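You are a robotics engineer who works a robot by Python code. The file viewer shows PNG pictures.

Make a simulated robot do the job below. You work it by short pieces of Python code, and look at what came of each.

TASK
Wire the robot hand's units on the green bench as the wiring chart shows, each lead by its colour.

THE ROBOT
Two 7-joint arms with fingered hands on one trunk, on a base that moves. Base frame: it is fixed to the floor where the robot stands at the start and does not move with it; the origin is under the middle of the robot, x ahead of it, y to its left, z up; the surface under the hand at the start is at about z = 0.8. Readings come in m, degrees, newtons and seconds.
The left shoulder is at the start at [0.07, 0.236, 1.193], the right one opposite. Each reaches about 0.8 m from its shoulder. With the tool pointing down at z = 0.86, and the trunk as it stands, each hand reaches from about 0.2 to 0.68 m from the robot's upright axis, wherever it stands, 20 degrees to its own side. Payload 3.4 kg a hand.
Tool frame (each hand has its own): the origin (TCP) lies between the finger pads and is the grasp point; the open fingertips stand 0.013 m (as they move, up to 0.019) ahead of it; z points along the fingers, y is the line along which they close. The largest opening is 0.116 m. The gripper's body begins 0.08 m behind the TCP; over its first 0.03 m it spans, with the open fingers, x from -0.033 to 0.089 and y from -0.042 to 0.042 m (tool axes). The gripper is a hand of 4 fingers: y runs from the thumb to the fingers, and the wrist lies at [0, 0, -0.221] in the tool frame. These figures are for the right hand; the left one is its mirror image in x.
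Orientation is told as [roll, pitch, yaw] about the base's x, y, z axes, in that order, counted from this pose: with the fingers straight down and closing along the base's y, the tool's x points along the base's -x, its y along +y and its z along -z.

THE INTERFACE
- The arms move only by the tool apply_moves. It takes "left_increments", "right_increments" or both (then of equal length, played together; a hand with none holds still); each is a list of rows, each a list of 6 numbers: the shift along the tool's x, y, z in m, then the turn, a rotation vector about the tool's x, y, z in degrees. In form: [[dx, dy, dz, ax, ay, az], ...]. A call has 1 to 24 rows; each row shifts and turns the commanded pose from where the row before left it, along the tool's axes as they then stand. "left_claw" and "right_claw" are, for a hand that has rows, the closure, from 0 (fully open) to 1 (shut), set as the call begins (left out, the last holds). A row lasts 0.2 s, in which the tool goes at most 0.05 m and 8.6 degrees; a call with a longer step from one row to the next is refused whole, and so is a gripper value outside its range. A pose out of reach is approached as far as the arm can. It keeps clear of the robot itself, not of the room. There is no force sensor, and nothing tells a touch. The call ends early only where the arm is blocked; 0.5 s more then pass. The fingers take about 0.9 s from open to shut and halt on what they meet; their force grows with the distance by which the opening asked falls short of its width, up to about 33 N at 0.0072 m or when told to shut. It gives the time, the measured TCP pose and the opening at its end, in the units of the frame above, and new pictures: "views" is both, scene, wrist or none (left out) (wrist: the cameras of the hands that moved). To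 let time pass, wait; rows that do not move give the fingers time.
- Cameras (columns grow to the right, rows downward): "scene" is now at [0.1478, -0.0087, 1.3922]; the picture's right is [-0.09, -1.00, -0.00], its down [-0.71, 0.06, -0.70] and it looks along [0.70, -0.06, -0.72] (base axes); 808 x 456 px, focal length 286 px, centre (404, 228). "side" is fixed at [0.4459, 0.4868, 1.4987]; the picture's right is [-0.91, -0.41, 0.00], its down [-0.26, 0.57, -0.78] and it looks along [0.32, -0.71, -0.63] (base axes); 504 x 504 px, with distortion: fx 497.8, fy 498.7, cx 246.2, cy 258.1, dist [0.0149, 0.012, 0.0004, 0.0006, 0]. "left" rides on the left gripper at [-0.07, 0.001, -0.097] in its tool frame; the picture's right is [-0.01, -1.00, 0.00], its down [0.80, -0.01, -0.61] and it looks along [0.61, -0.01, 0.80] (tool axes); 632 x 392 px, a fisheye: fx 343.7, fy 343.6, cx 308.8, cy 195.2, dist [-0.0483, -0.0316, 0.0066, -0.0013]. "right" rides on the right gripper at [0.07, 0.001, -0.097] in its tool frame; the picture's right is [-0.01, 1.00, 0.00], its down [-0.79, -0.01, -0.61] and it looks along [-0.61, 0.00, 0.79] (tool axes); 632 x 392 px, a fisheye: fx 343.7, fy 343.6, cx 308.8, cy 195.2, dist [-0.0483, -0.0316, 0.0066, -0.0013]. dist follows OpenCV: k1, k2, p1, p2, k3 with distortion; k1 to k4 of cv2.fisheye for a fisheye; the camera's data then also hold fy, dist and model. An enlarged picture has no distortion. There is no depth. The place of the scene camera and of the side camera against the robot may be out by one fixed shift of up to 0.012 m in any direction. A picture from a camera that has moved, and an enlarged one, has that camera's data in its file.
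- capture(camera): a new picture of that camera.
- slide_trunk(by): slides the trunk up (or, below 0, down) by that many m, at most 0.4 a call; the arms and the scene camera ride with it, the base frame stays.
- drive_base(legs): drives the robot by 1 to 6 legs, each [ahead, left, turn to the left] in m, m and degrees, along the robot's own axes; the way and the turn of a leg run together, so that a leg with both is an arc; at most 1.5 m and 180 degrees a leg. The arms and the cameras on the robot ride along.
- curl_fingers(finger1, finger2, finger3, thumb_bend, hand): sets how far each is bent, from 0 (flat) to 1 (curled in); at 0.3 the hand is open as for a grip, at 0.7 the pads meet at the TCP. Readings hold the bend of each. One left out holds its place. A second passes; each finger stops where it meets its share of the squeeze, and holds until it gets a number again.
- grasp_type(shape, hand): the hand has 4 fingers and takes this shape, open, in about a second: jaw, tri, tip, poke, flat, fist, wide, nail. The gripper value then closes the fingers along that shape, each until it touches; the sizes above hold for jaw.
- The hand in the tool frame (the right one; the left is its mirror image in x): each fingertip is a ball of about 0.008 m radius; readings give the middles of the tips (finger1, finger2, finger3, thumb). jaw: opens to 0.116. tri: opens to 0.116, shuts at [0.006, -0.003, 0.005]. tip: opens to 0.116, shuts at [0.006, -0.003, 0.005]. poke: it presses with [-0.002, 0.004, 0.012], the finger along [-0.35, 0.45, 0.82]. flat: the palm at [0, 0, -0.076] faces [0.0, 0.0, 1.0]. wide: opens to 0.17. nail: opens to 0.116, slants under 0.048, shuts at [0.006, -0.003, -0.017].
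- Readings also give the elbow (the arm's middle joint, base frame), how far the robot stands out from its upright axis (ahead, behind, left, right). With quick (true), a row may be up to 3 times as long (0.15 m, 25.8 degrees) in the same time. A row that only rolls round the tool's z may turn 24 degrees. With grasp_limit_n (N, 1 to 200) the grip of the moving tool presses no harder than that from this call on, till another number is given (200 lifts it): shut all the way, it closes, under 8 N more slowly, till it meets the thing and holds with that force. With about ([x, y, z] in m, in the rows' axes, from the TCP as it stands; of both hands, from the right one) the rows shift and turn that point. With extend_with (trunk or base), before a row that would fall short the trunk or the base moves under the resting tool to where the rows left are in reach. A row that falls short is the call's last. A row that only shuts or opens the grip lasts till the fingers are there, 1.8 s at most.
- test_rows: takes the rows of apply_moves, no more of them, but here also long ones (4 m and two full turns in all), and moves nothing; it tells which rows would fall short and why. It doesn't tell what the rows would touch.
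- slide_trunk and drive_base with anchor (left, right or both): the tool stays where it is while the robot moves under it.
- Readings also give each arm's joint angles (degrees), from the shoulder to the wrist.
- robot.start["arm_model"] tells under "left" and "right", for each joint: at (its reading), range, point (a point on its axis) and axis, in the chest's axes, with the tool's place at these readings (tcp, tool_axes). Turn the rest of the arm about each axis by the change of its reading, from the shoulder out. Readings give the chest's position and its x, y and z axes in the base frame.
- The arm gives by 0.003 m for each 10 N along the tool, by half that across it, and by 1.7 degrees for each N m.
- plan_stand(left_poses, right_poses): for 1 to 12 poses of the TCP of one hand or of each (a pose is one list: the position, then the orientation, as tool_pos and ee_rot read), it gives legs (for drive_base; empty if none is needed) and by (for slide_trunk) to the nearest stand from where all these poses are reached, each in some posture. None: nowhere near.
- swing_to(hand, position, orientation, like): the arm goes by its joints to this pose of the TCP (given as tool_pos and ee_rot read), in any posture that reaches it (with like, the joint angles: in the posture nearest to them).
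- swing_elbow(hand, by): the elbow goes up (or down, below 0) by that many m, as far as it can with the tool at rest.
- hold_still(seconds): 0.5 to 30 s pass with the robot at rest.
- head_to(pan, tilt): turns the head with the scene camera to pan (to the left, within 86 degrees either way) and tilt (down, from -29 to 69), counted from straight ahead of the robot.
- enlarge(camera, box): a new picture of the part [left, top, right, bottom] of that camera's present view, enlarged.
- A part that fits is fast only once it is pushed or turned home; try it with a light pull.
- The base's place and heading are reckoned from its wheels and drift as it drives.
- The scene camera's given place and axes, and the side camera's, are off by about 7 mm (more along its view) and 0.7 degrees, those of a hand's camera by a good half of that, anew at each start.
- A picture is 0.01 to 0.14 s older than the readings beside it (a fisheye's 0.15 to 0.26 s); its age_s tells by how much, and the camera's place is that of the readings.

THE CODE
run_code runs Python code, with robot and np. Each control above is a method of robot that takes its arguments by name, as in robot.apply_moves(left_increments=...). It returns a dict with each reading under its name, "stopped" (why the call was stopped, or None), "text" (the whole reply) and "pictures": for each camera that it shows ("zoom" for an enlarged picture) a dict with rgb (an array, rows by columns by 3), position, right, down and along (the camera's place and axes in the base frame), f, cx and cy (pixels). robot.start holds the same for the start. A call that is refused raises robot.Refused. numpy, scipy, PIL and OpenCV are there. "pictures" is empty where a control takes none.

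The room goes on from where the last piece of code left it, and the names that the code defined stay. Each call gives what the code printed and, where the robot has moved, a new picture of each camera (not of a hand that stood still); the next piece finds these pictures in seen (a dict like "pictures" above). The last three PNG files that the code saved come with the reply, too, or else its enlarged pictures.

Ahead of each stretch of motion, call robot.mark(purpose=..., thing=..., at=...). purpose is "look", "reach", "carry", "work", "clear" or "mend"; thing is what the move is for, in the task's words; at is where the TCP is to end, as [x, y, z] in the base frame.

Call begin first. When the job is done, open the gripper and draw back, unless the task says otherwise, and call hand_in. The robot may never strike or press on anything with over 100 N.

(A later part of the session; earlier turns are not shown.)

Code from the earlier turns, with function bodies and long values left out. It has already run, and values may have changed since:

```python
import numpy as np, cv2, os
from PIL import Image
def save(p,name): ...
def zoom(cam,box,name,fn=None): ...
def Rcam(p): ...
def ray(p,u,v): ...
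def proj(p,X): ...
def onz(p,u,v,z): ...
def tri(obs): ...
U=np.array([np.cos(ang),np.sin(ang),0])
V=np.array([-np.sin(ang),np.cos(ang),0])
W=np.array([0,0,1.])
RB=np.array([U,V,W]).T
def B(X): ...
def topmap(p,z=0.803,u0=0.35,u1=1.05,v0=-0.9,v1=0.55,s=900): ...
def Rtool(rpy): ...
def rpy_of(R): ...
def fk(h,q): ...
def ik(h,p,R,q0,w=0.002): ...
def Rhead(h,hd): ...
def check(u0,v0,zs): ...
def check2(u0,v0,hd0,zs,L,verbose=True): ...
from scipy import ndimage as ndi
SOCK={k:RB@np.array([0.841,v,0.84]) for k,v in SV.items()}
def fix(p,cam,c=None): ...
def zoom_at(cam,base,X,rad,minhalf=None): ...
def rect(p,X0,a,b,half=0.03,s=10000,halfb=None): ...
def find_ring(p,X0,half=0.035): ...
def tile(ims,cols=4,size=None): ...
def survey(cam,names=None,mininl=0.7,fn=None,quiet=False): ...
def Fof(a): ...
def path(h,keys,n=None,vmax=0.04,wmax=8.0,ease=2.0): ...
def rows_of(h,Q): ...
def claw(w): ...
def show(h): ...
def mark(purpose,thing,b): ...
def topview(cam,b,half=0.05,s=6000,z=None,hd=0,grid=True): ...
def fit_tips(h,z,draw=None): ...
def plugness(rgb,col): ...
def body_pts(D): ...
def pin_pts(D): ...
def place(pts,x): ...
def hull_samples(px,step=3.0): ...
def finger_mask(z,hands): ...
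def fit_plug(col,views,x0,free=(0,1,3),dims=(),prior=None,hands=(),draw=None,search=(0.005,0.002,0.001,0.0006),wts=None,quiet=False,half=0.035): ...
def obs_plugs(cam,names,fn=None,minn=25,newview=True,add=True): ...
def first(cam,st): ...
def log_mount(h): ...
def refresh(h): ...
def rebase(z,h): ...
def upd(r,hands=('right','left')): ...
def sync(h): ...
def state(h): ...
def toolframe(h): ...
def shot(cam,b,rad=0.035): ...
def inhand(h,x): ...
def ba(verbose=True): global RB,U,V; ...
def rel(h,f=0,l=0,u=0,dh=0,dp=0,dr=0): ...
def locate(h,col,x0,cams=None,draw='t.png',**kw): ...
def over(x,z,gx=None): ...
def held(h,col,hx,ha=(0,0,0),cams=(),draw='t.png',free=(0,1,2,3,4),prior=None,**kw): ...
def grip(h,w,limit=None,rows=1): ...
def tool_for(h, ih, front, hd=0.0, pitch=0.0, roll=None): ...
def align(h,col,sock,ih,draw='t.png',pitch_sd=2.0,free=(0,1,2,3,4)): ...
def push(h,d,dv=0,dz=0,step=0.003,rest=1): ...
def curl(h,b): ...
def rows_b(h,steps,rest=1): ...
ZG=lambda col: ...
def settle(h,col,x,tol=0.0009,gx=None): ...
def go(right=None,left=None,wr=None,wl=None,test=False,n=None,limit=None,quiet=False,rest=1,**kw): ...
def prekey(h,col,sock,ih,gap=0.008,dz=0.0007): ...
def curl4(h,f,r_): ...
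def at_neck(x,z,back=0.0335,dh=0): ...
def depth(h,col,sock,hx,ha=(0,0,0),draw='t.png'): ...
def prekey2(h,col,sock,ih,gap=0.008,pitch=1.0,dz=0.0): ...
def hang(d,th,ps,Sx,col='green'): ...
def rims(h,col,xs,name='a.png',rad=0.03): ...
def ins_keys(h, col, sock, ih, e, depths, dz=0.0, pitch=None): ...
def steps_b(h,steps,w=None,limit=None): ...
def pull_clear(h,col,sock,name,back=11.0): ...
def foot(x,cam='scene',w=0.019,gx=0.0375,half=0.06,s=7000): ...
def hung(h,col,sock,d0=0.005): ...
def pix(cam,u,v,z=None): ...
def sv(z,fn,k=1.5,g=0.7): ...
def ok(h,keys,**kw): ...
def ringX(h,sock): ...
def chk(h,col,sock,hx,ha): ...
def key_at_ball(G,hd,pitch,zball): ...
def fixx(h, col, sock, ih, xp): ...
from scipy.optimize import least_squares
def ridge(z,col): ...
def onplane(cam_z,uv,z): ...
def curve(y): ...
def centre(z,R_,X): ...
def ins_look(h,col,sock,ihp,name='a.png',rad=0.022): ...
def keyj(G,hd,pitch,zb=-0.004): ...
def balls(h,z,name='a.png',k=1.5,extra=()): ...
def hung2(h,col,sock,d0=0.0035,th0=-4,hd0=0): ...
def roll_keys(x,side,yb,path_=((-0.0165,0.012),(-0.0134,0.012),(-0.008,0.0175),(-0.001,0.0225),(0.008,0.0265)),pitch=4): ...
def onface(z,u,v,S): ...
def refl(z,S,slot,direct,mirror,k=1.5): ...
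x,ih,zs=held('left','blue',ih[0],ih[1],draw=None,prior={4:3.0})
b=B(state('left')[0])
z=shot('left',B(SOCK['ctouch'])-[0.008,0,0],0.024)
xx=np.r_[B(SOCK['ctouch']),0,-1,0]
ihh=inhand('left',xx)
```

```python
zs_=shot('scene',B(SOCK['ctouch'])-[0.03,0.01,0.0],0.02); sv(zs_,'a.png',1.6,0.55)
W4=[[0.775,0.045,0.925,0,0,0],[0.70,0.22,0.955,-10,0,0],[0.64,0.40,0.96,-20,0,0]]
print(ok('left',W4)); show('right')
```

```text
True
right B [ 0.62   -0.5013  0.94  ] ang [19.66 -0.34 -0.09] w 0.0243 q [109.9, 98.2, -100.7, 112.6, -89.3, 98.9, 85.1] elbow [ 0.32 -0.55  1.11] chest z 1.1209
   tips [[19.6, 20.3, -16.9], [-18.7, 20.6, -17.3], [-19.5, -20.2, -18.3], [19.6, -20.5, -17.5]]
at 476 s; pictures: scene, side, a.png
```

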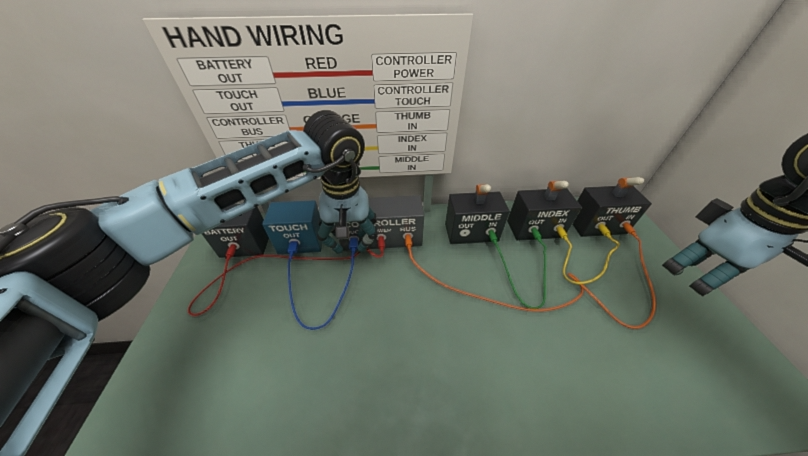

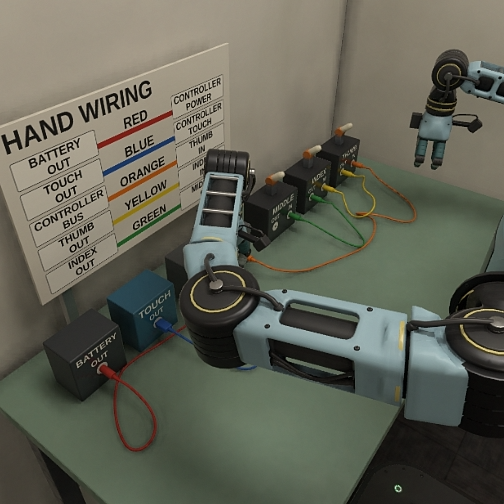

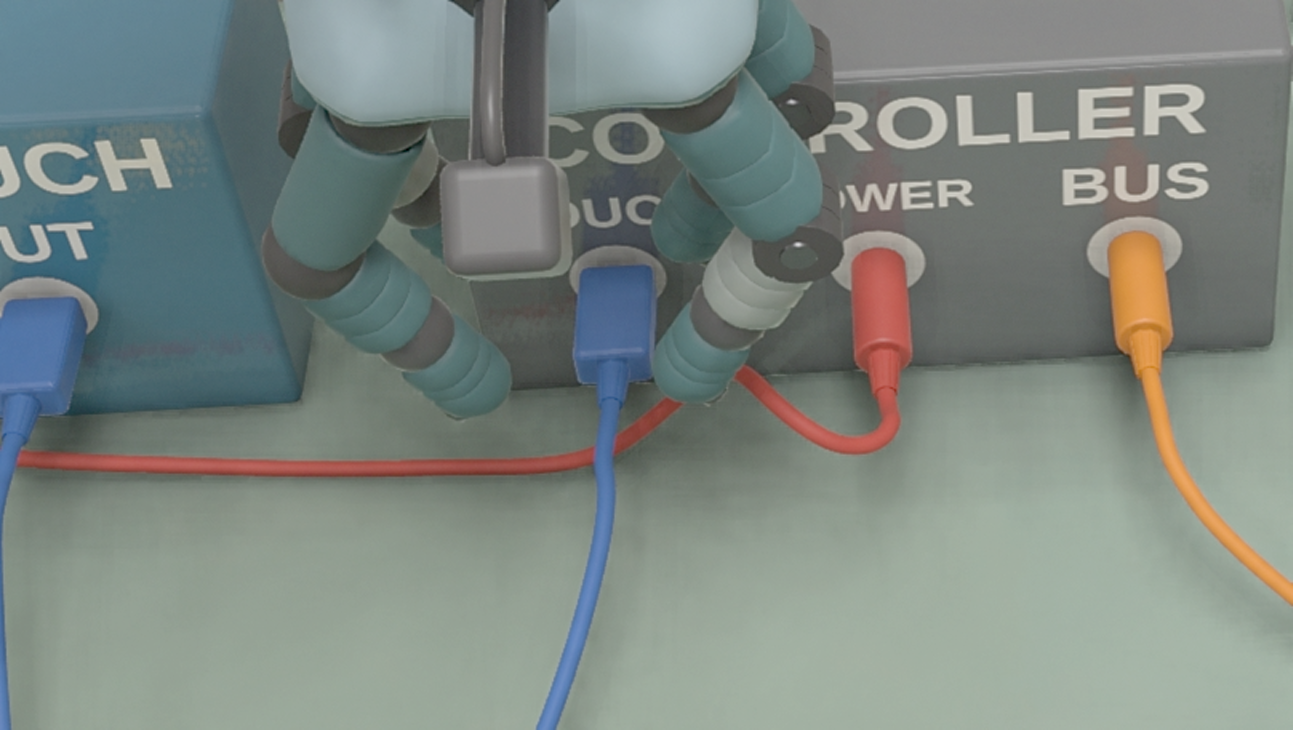

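```python
mark('clear','hands away from the wired units',W4[-1])
rb=list(B(state('right')[0]))+list(state('right')[1])
go(left=W4,right=[rb],wl=0.116,wr=0.116,limit=200,rest=2)
PL=[('red','bat'),('blue','touch'),('blue','ctouch'),('red','cpow'),('orange','cbus'),('green','midin'),('green','idxout'),('yellow','idxin'),('yellow','thout'),('orange','thin')]
for cam,n in (('scene','a.png'),('side','b.png')):
    ims=[]
    for col,s in PL:
        z=shot(cam,B(SOCK[s])-[0.008,0,0],0.03)
        if z is None: ims.append(np.zeros((380,380,3),np.uint8)); continue
        c=proj(z,SOCK[s]-U*0.008)[0]; sc_=z['f']/((SOCK[s]-z['position'])@z['along']); k=190/(0.032*sc_)
        M=np.array([[k,0,190-k*(c[0]-.5)],[0,k,190-k*(c[1]-.5)]]); im=cv2.warpAffine(sv(z,None,1,0.7),M,(380,380),flags=cv2.INTER_CUBIC)
        cv2.putText(im,s,(5,370),0,0.7,(255,255,0),2); ims.append(im)
    Image.fromarray(tile(ims,5)).save(n)
```

```text
right B [ 0.6202 -0.5008  0.9396] ang [19.66 -0.33 -0.16] w 0.1153 q [109.6, 98.1, -101.1, 112.5, -89.5, 98.3, 85.0] elbow [ 0.32 -0.55  1.12] chest z 1.125
   tips [[18.4, 65.7, 4.4], [-19.4, 65.4, 4.5], [-19.5, -65.3, 5.1], [18.6, -66.1, 3.8]]
left B [0.6405 0.401  0.9615] ang [-20.04   0.     0.15] w 0.116 q [77.0, 91.7, -66.6, 110.7, -86.2, 99.5, 89.3] elbow [0.35 0.47 1.13] chest z 1.125
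   tips [[-19.3, 65.1, 4.5], [19.5, 65.8, 5.2], [19.0, -65.7, 3.9], [-18.5, -66.3, 4.8]]
at 480 s; pictures: scene, right, left, side, a.png, b.png
```

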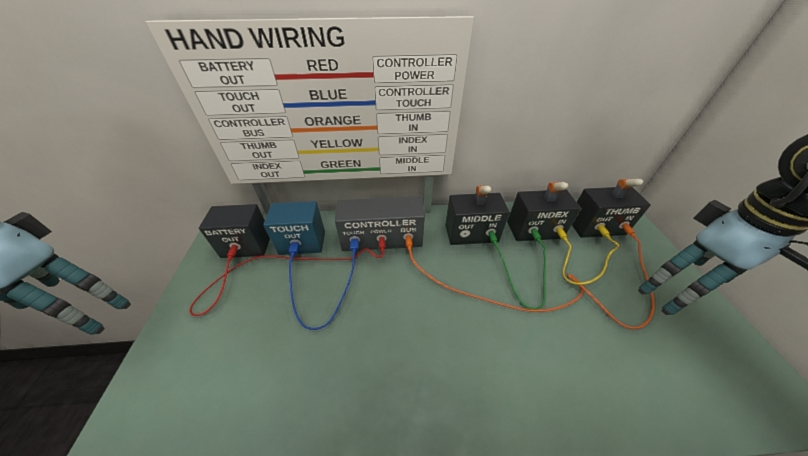

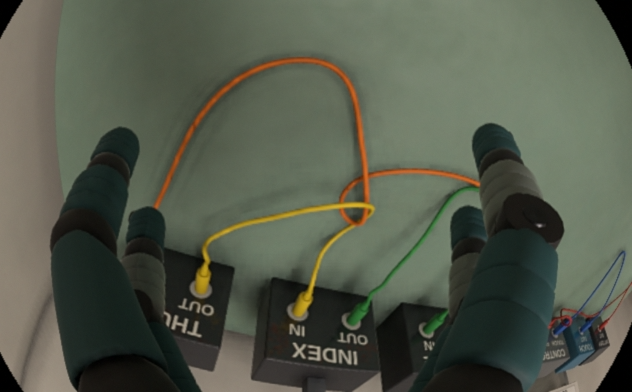

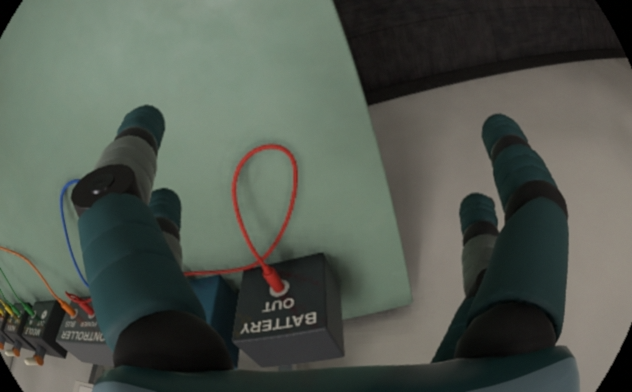

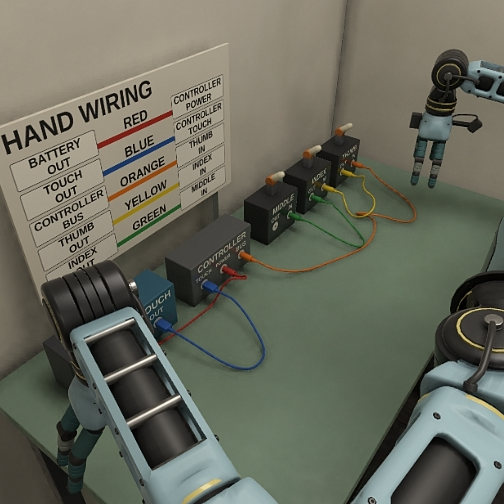

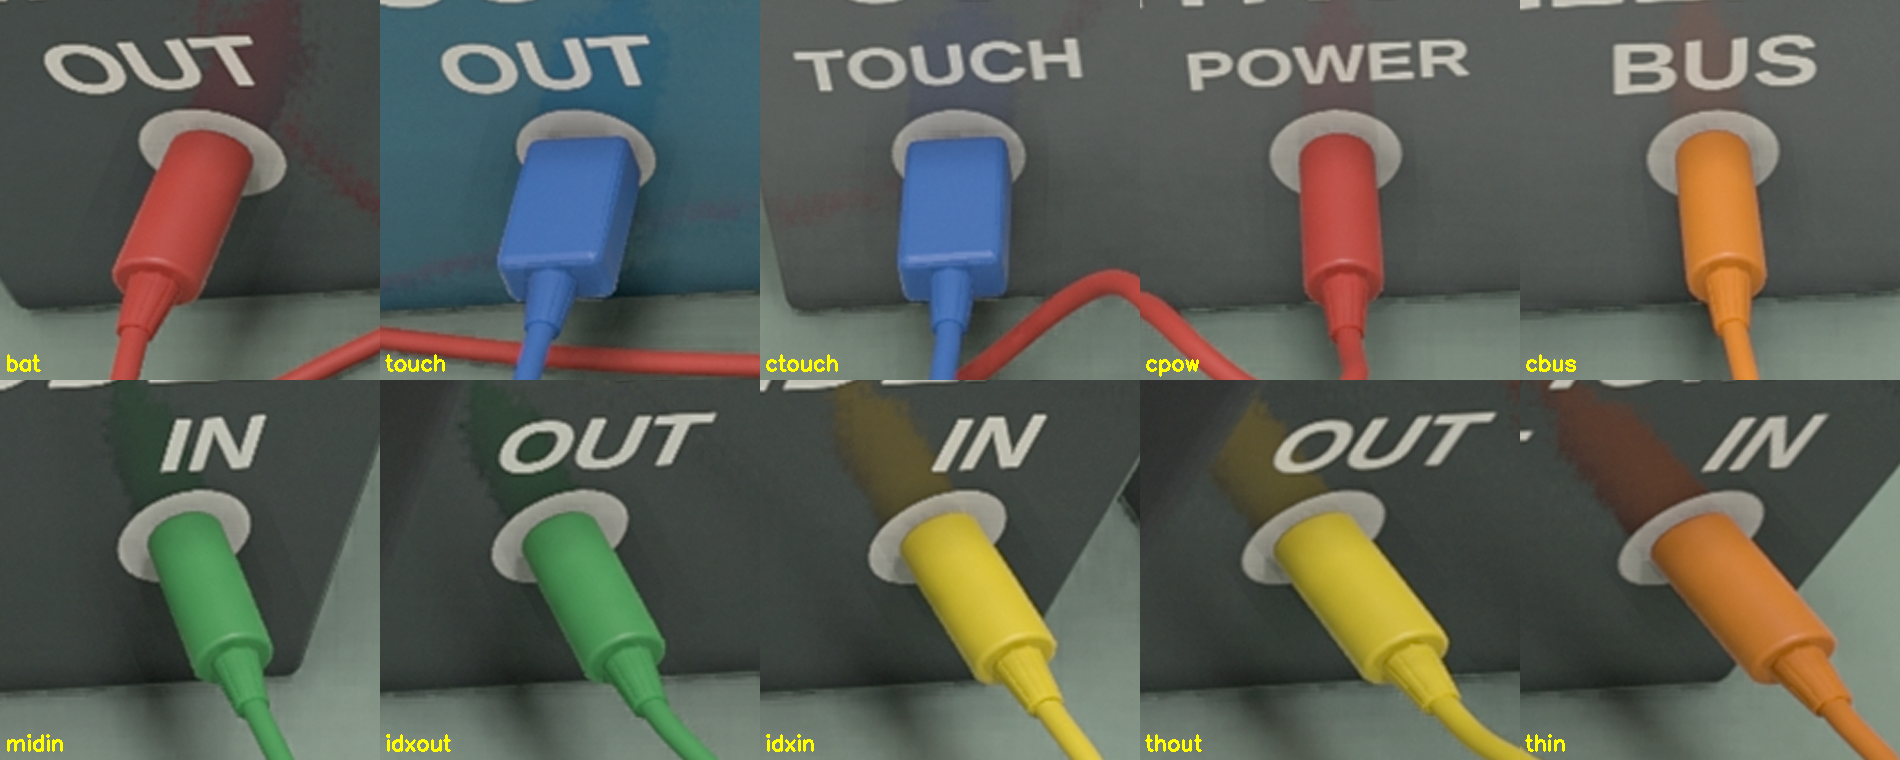

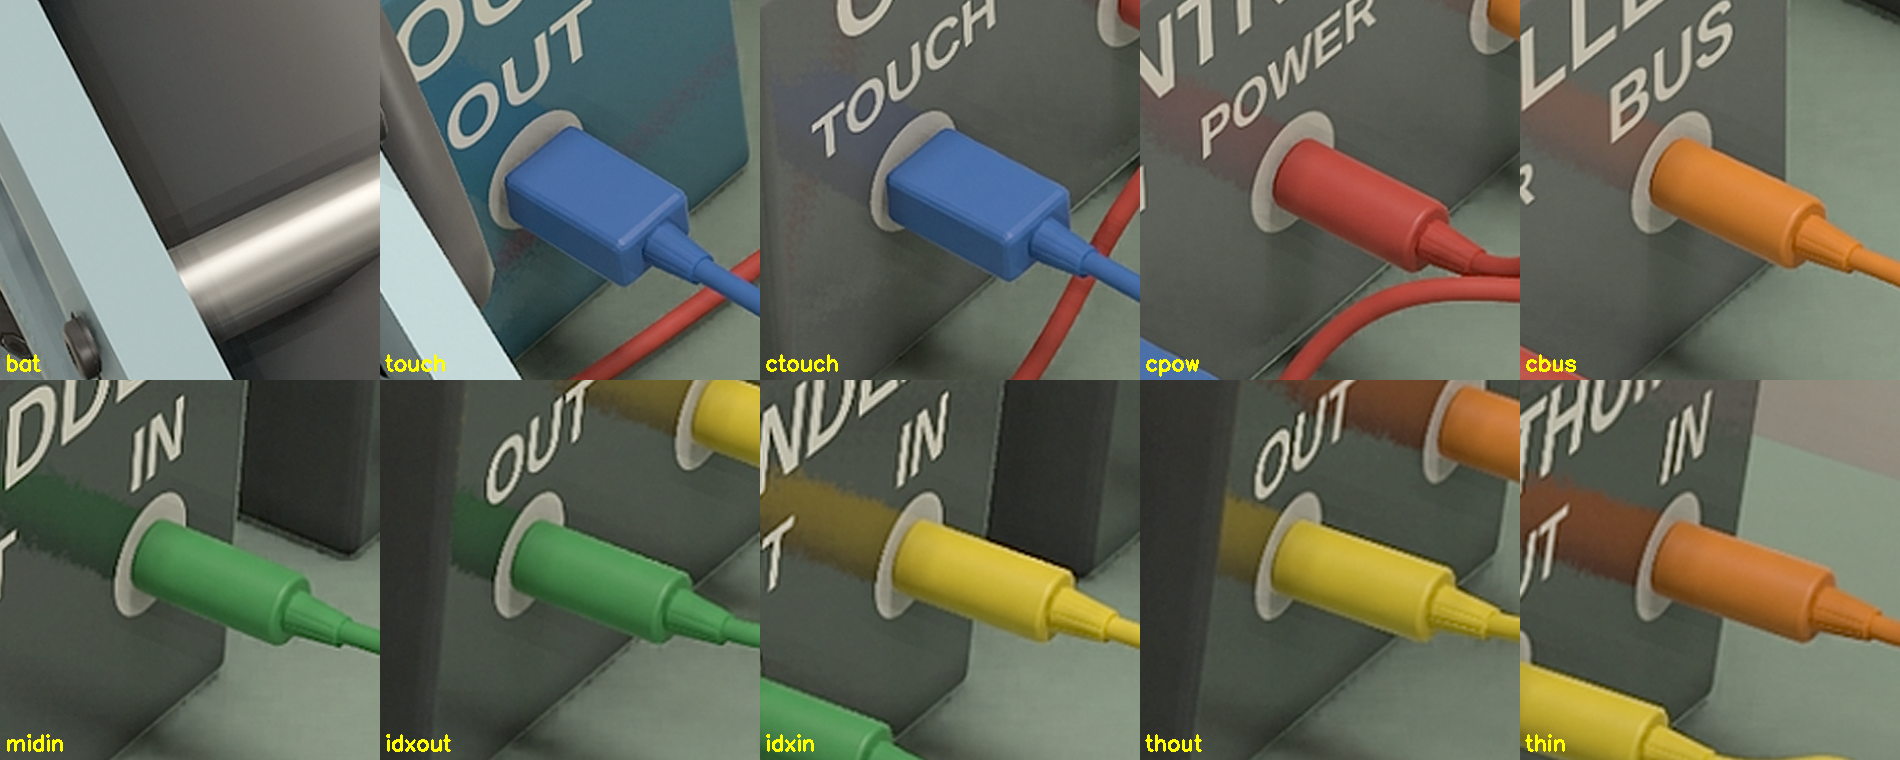

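```python
import io,contextlib
for col,s in PL:
    o=[]
    for cam in ('scene','side'):
        if cam=='side' and s=='bat': continue
        S=SOCK[s]; z=shot(cam,B(S)-[0.008,0,0],0.03); r=find_ring(z,S,0.022)
        x0=np.r_[B(r['X']),0,-1,0]
        x,D,_=fit_plug(col,[z],x0,free=(0,1,3,4),prior={4:2.0},quiet=True,search=(0.002,0.001,0.0006))
        o.append('%s gap %.2f lat %.2f hd %.1f pitch %.1f (ring r %.2f inl %.2f)'%(cam,-B(RB@x[:3]-r['X'])[0]*1000,B(RB@x[:3]-r['X'])[1]*1000,x[3],x[4],r['r']*1000,r['inl']))
    print(col,s,' | '.join(o))
z=robot.enlarge(camera='scene',box=[140,0,490,198])['pictures']['zoom']; sv(z,'a.png',1.5,0.9)
z=robot.enlarge(camera='scene',box=[175,150,675,345])['pictures']['zoom']; sv(z,'b.png',2,0.8)
```

```text
red bat scene gap -0.21 lat 0.06 hd -0.3 pitch -0.8 (ring r 11.13 inl 0.73)
Traceback (most recent call last):
  File "code243", line 7, in <module>
    x0=np.r_[B(r['X']),0,-1,0]
               ~^^^^^
TypeError: 'NoneType' object is not subscriptable
at 480 s; pictures: 1993_zoom.png, 1995_zoom.png, 1997_zoom.png
```

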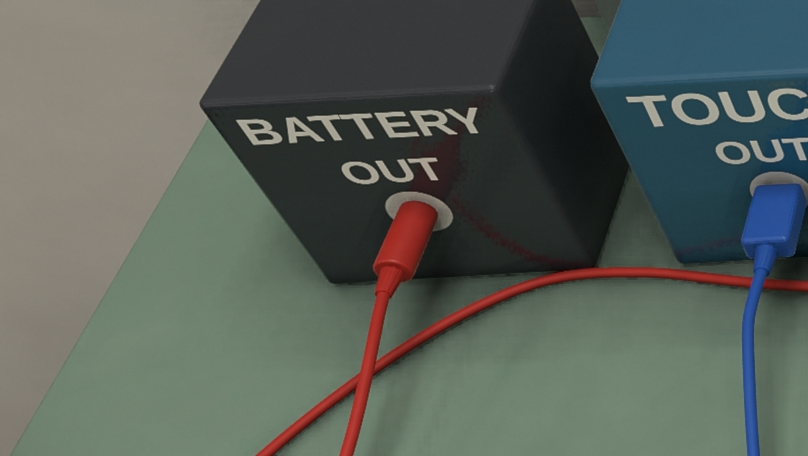

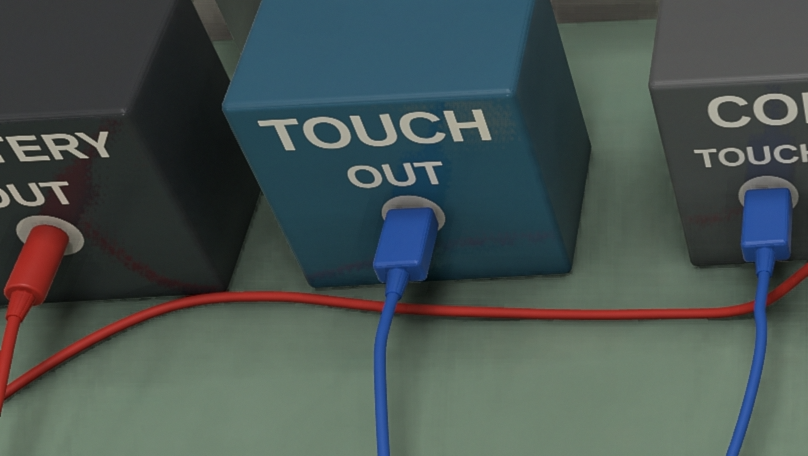

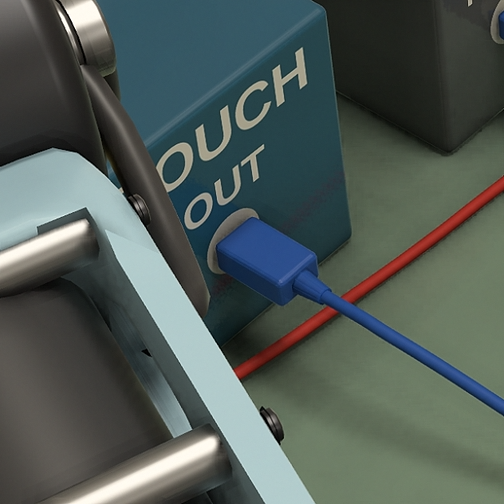

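```python
for col,s in PL:
    o=[]
    for cam in ('scene','side'):
        if cam=='side' and s=='bat': continue
        S=SOCK[s]; z=shot(cam,B(S)-[0.008,0,0],0.03); r=find_ring(z,S,0.022)
        if r is None or r['inl']<0.4: o.append(cam+' -'); continue
        x0=np.r_[B(r['X']),0,-1,0]
        x,D,_=fit_plug(col,[z],x0,free=(0,1,3,4),prior={4:2.0},quiet=True,search=(0.002,0.001,0.0006))
        o.append('%s gap %.2f lat %.2f hd %.1f pitch %.1f (r %.2f inl %.2f)'%(cam,-B(RB@x[:3]-r['X'])[0]*1000,B(RB@x[:3]-r['X'])[1]*1000,x[3],x[4],r['r']*1000,r['inl']))
    print(col,s,' | '.join(o))
z=robot.enlarge(camera='scene',box=[140,0,490,198])['pictures']['zoom']; sv(z,'a.png',1.5,0.9)
z=robot.enlarge(camera='scene',box=[175,110,675,392])['pictures']['zoom']; sv(z,'b.png',2,0.8)
```

```text
red bat scene gap -0.21 lat 0.05 hd -0.3 pitch -0.8 (r 11.13 inl 0.73)
blue touch scene gap 0.48 lat -0.08 hd 0.1 pitch 0.2 (r 11.15 inl 0.67) | side -
blue ctouch scene gap 0.60 lat -0.18 hd -0.1 pitch 0.9 (r 11.07 inl 0.68) | side gap 0.44 lat -0.36 hd -1.3 pitch 0.4 (r 11.02 inl 0.65)
red cpow scene gap 0.25 lat -0.14 hd 1.2 pitch -1.6 (r 11.07 inl 0.78) | side gap 0.18 lat -0.10 hd 1.2 pitch -1.2 (r 11.03 inl 0.74)
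orange cbus scene gap -0.47 lat 0.11 hd 0.1 pitch -1.2 (r 11.10 inl 0.78) | side gap -0.30 lat -0.02 hd -0.5 pitch 0.3 (r 11.06 inl 0.73)
green midin scene gap -0.51 lat -0.07 hd 1.3 pitch -2.5 (r 11.13 inl 0.77) | side gap -0.40 lat -0.25 hd 1.3 pitch -1.4 (r 10.99 inl 0.72)
green idxout scene gap -0.50 lat 0.06 hd 1.4 pitch -2.6 (r 11.16 inl 0.74) | side gap -0.35 lat -0.06 hd 1.7 pitch -1.4 (r 11.03 inl 0.71)
yellow idxin scene gap 0.17 lat -0.14 hd -0.0 pitch 0.2 (r 11.13 inl 0.76) | side gap -0.17 lat 0.05 hd 1.5 pitch -0.5 (r 11.04 inl 0.70)
yellow thout scene gap -0.15 lat 0.05 hd -0.0 pitch -0.1 (r 11.12 inl 0.78) | side gap -0.17 lat -0.00 hd 0.2 pitch -0.2 (r 11.07 inl 0.72)
orange thin scene gap -0.01 lat 0.01 hd -0.6 pitch -0.3 (r 11.09 inl 0.78) | side gap -0.11 lat 0.05 hd -0.3 pitch -0.5 (r 11.03 inl 0.68)
at 480 s; pictures: a.png, b.png
```

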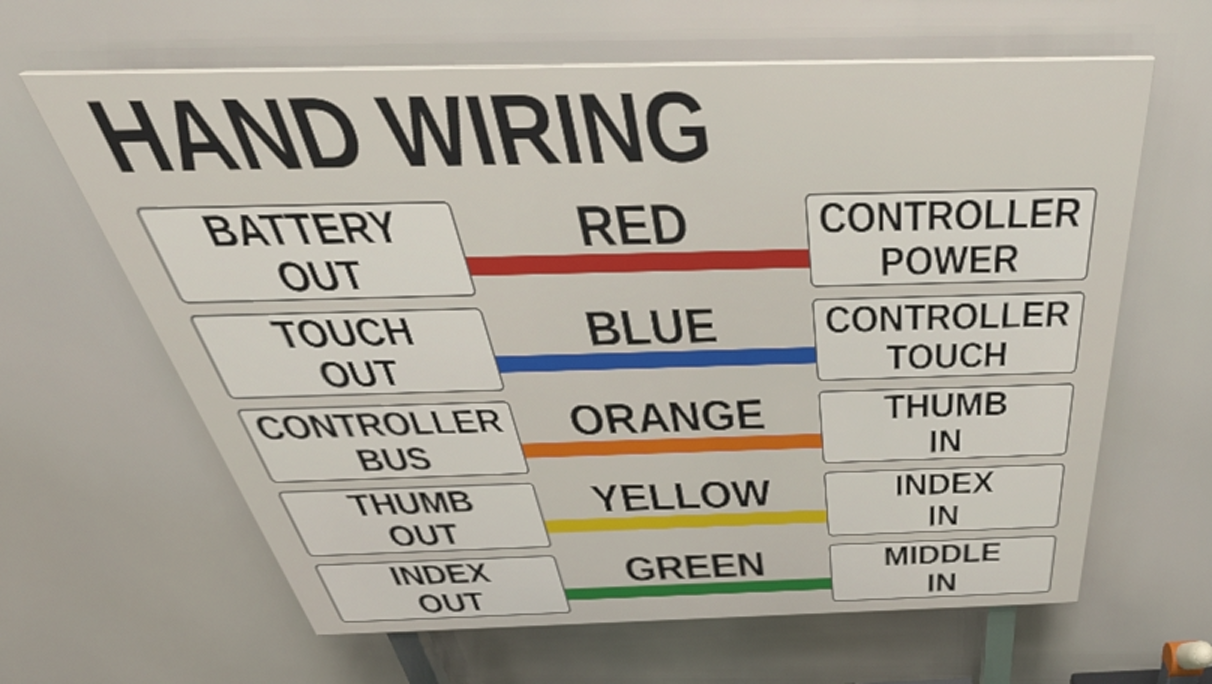

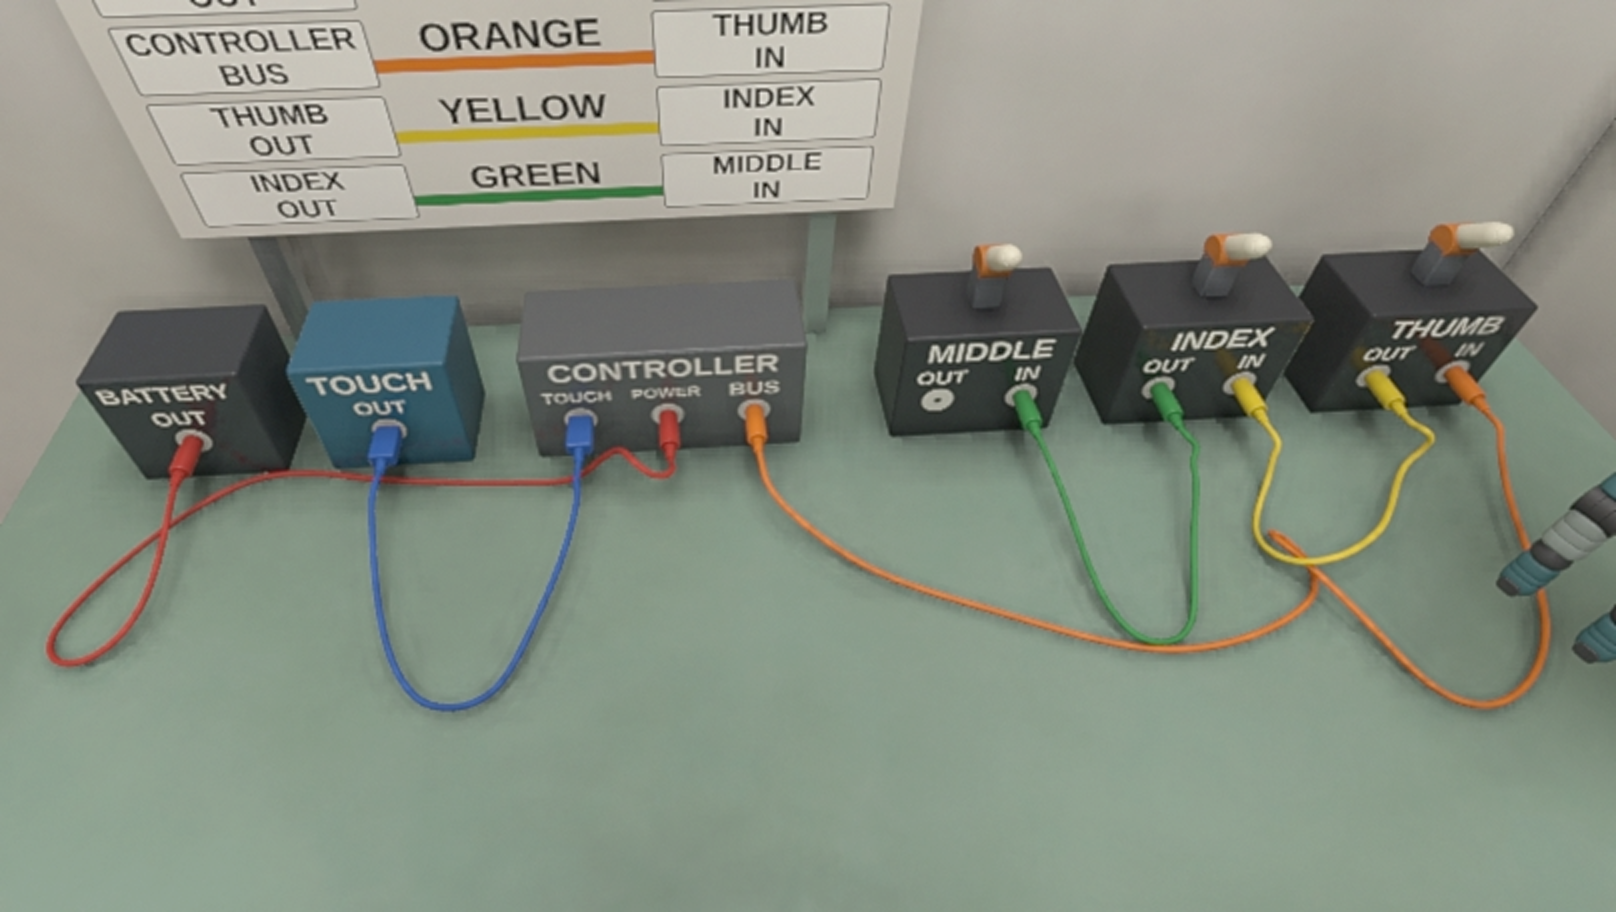

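```python
def ring_fit(z,S,X0):
    # own ring fit on the rectified face: outer edge of the white disc, only where it is not covered
    s=14000; half=0.018; im=rect(z,X0,-V,-W,half,s).astype(np.float32); n=im.shape[0]; c=np.array([(n-1)/2]*2); wh=ndi.gaussian_filter(im.min(2),2.0)
    for it in range(3):
        th=np.linspace(0,2*np.pi,180,endpoint=False); rs=np.linspace(0.0090,0.0130,80)*s if it==0 else np.linspace(0.0100,0.0120,80)*s
        pr=ndi.map_coordinates(wh,[c[1]+np.sin(th)[:,None]*rs,c[0]+np.cos(th)[:,None]*rs],order=1); g=-np.gradient(pr,axis=1); k=g.argmax(1)
        good=(pr[:,:8].mean(1)-pr[:,-8:].mean(1))>0.55*np.percentile(pr[:,:8].mean(1)-pr[:,-8:].mean(1),80)
        P=(c+np.c_[np.cos(th),np.sin(th)]*rs[k][:,None])[good]
        f=least_squares(lambda y:np.r_[np.linalg.norm(P-y[:2],axis=1)-y[2],(y[2]-0.01105*s)*3],np.r_[c,0.011*s],loss='cauchy',f_scale=1.5); c=f.x[:2]
    d=(c-(n-1)/2)/s; return X0-V*d[0]-W*d[1],f.x[2]/s,good.mean()
for col,s in PL[1:]:
    S=SOCK[s]; zs=[]; info=[]
    for cam in ('scene','side'):
        z=shot(cam,B(S)-[0.008,0,0],0.03); X,r,gd=ring_fit(z,S,S); X,r,gd=ring_fit(z,S,X); z=dict(z); z['position']=z['position']+(S-X); zs.append(z); info.append((round(r*1000,2),round(gd,2)))
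    x,D,ims=fit_plug(col,zs,np.r_[B(S),0,-1,0],free=(0,1,2,3,4),dims=('L',),prior={4:2.0},quiet=True,search=(0.002,0.001,0.0006))
    e=(x[:3]-B(S))*1000; print('%-7s %-7s front-ring %s  L %.2f  middle %.2f hd %.1f pitch %.1f'%(col,s,e.round(2),D['L']*1000,e[0]-D['L']*500,x[3],x[4]),info)
    if s=='ctouch': Image.fromarray(tile(ims,2)).save('a.png')
    if s=='cpow': Image.fromarray(tile(ims,2)).save('b.png')
```

```text
blue    touch   front-ring [-0.49 -0.18  0.07]  L 27.06  middle -14.02 hd -0.3 pitch -0.2 [(np.float64(11.11), np.float64(0.62)), (np.float64(11.09), np.float64(0.52))]
blue    ctouch  front-ring [-0.46 -0.17 -0.07]  L 27.05  middle -13.99 hd -0.2 pitch 0.0 [(np.float64(11.04), np.float64(0.64)), (np.float64(10.99), np.float64(0.53))]
red     cpow    front-ring [-0.16 -0.15 -0.08]  L 28.19  middle -14.26 hd 1.1 pitch -1.2 [(np.float64(11.07), np.float64(0.77)), (np.float64(11.0), np.float64(0.66))]
orange  cbus    front-ring [0.28 0.11 0.11]  L 28.10  middle -13.77 hd -0.0 pitch -0.3 [(np.float64(11.09), np.float64(0.76)), (np.float64(11.04), np.float64(0.65))]
green   midin   front-ring [0.19 0.02 0.17]  L 28.19  middle -13.91 hd 0.5 pitch -0.8 [(np.float64(11.1), np.float64(0.73)), (np.float64(10.97), np.float64(0.67))]
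green   idxout  front-ring [0.09 0.22 0.23]  L 28.36  middle -14.09 hd -0.1 pitch -0.4 [(np.float64(11.14), np.float64(0.72)), (np.float64(11.02), np.float64(0.66))]
yellow  idxin   front-ring [ 0.13 -0.44 -0.33]  L 28.24  middle -13.99 hd -0.5 pitch 0.8 [(np.float64(11.11), np.float64(0.71)), (np.float64(11.02), np.float64(0.67))]
yellow  thout   front-ring [ 0.08  0.   -0.03]  L 28.26  middle -14.05 hd -0.9 pitch 0.6 [(np.float64(11.12), np.float64(0.71)), (np.float64(11.05), np.float64(0.66))]
orange  thin    front-ring [ 0.1  -0.18 -0.17]  L 28.16  middle -13.98 hd -1.2 pitch 0.2 [(np.float64(11.08), np.float64(0.71)), (np.float64(11.01), np.float64(0.67))]
at 480 s; pictures: a.png, b.png
```

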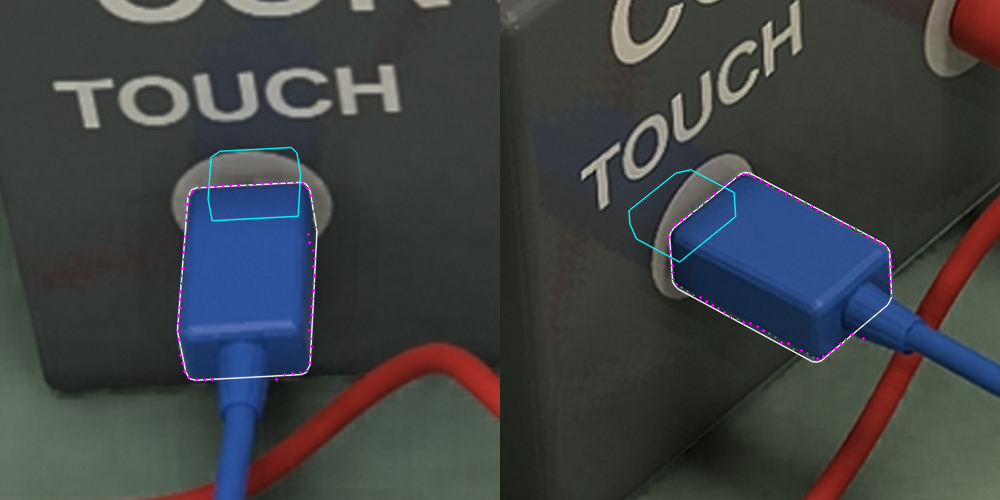

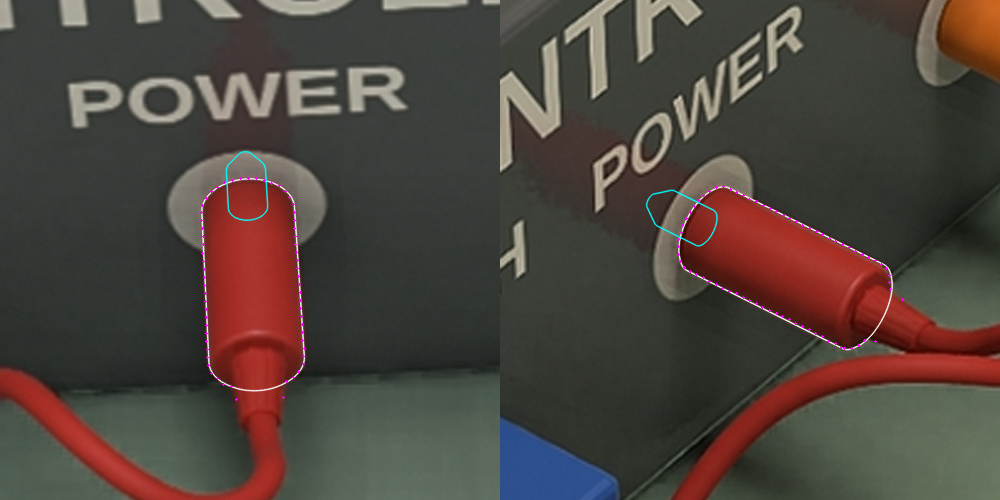

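Request:
hand_in()

```text
Handed in.
```

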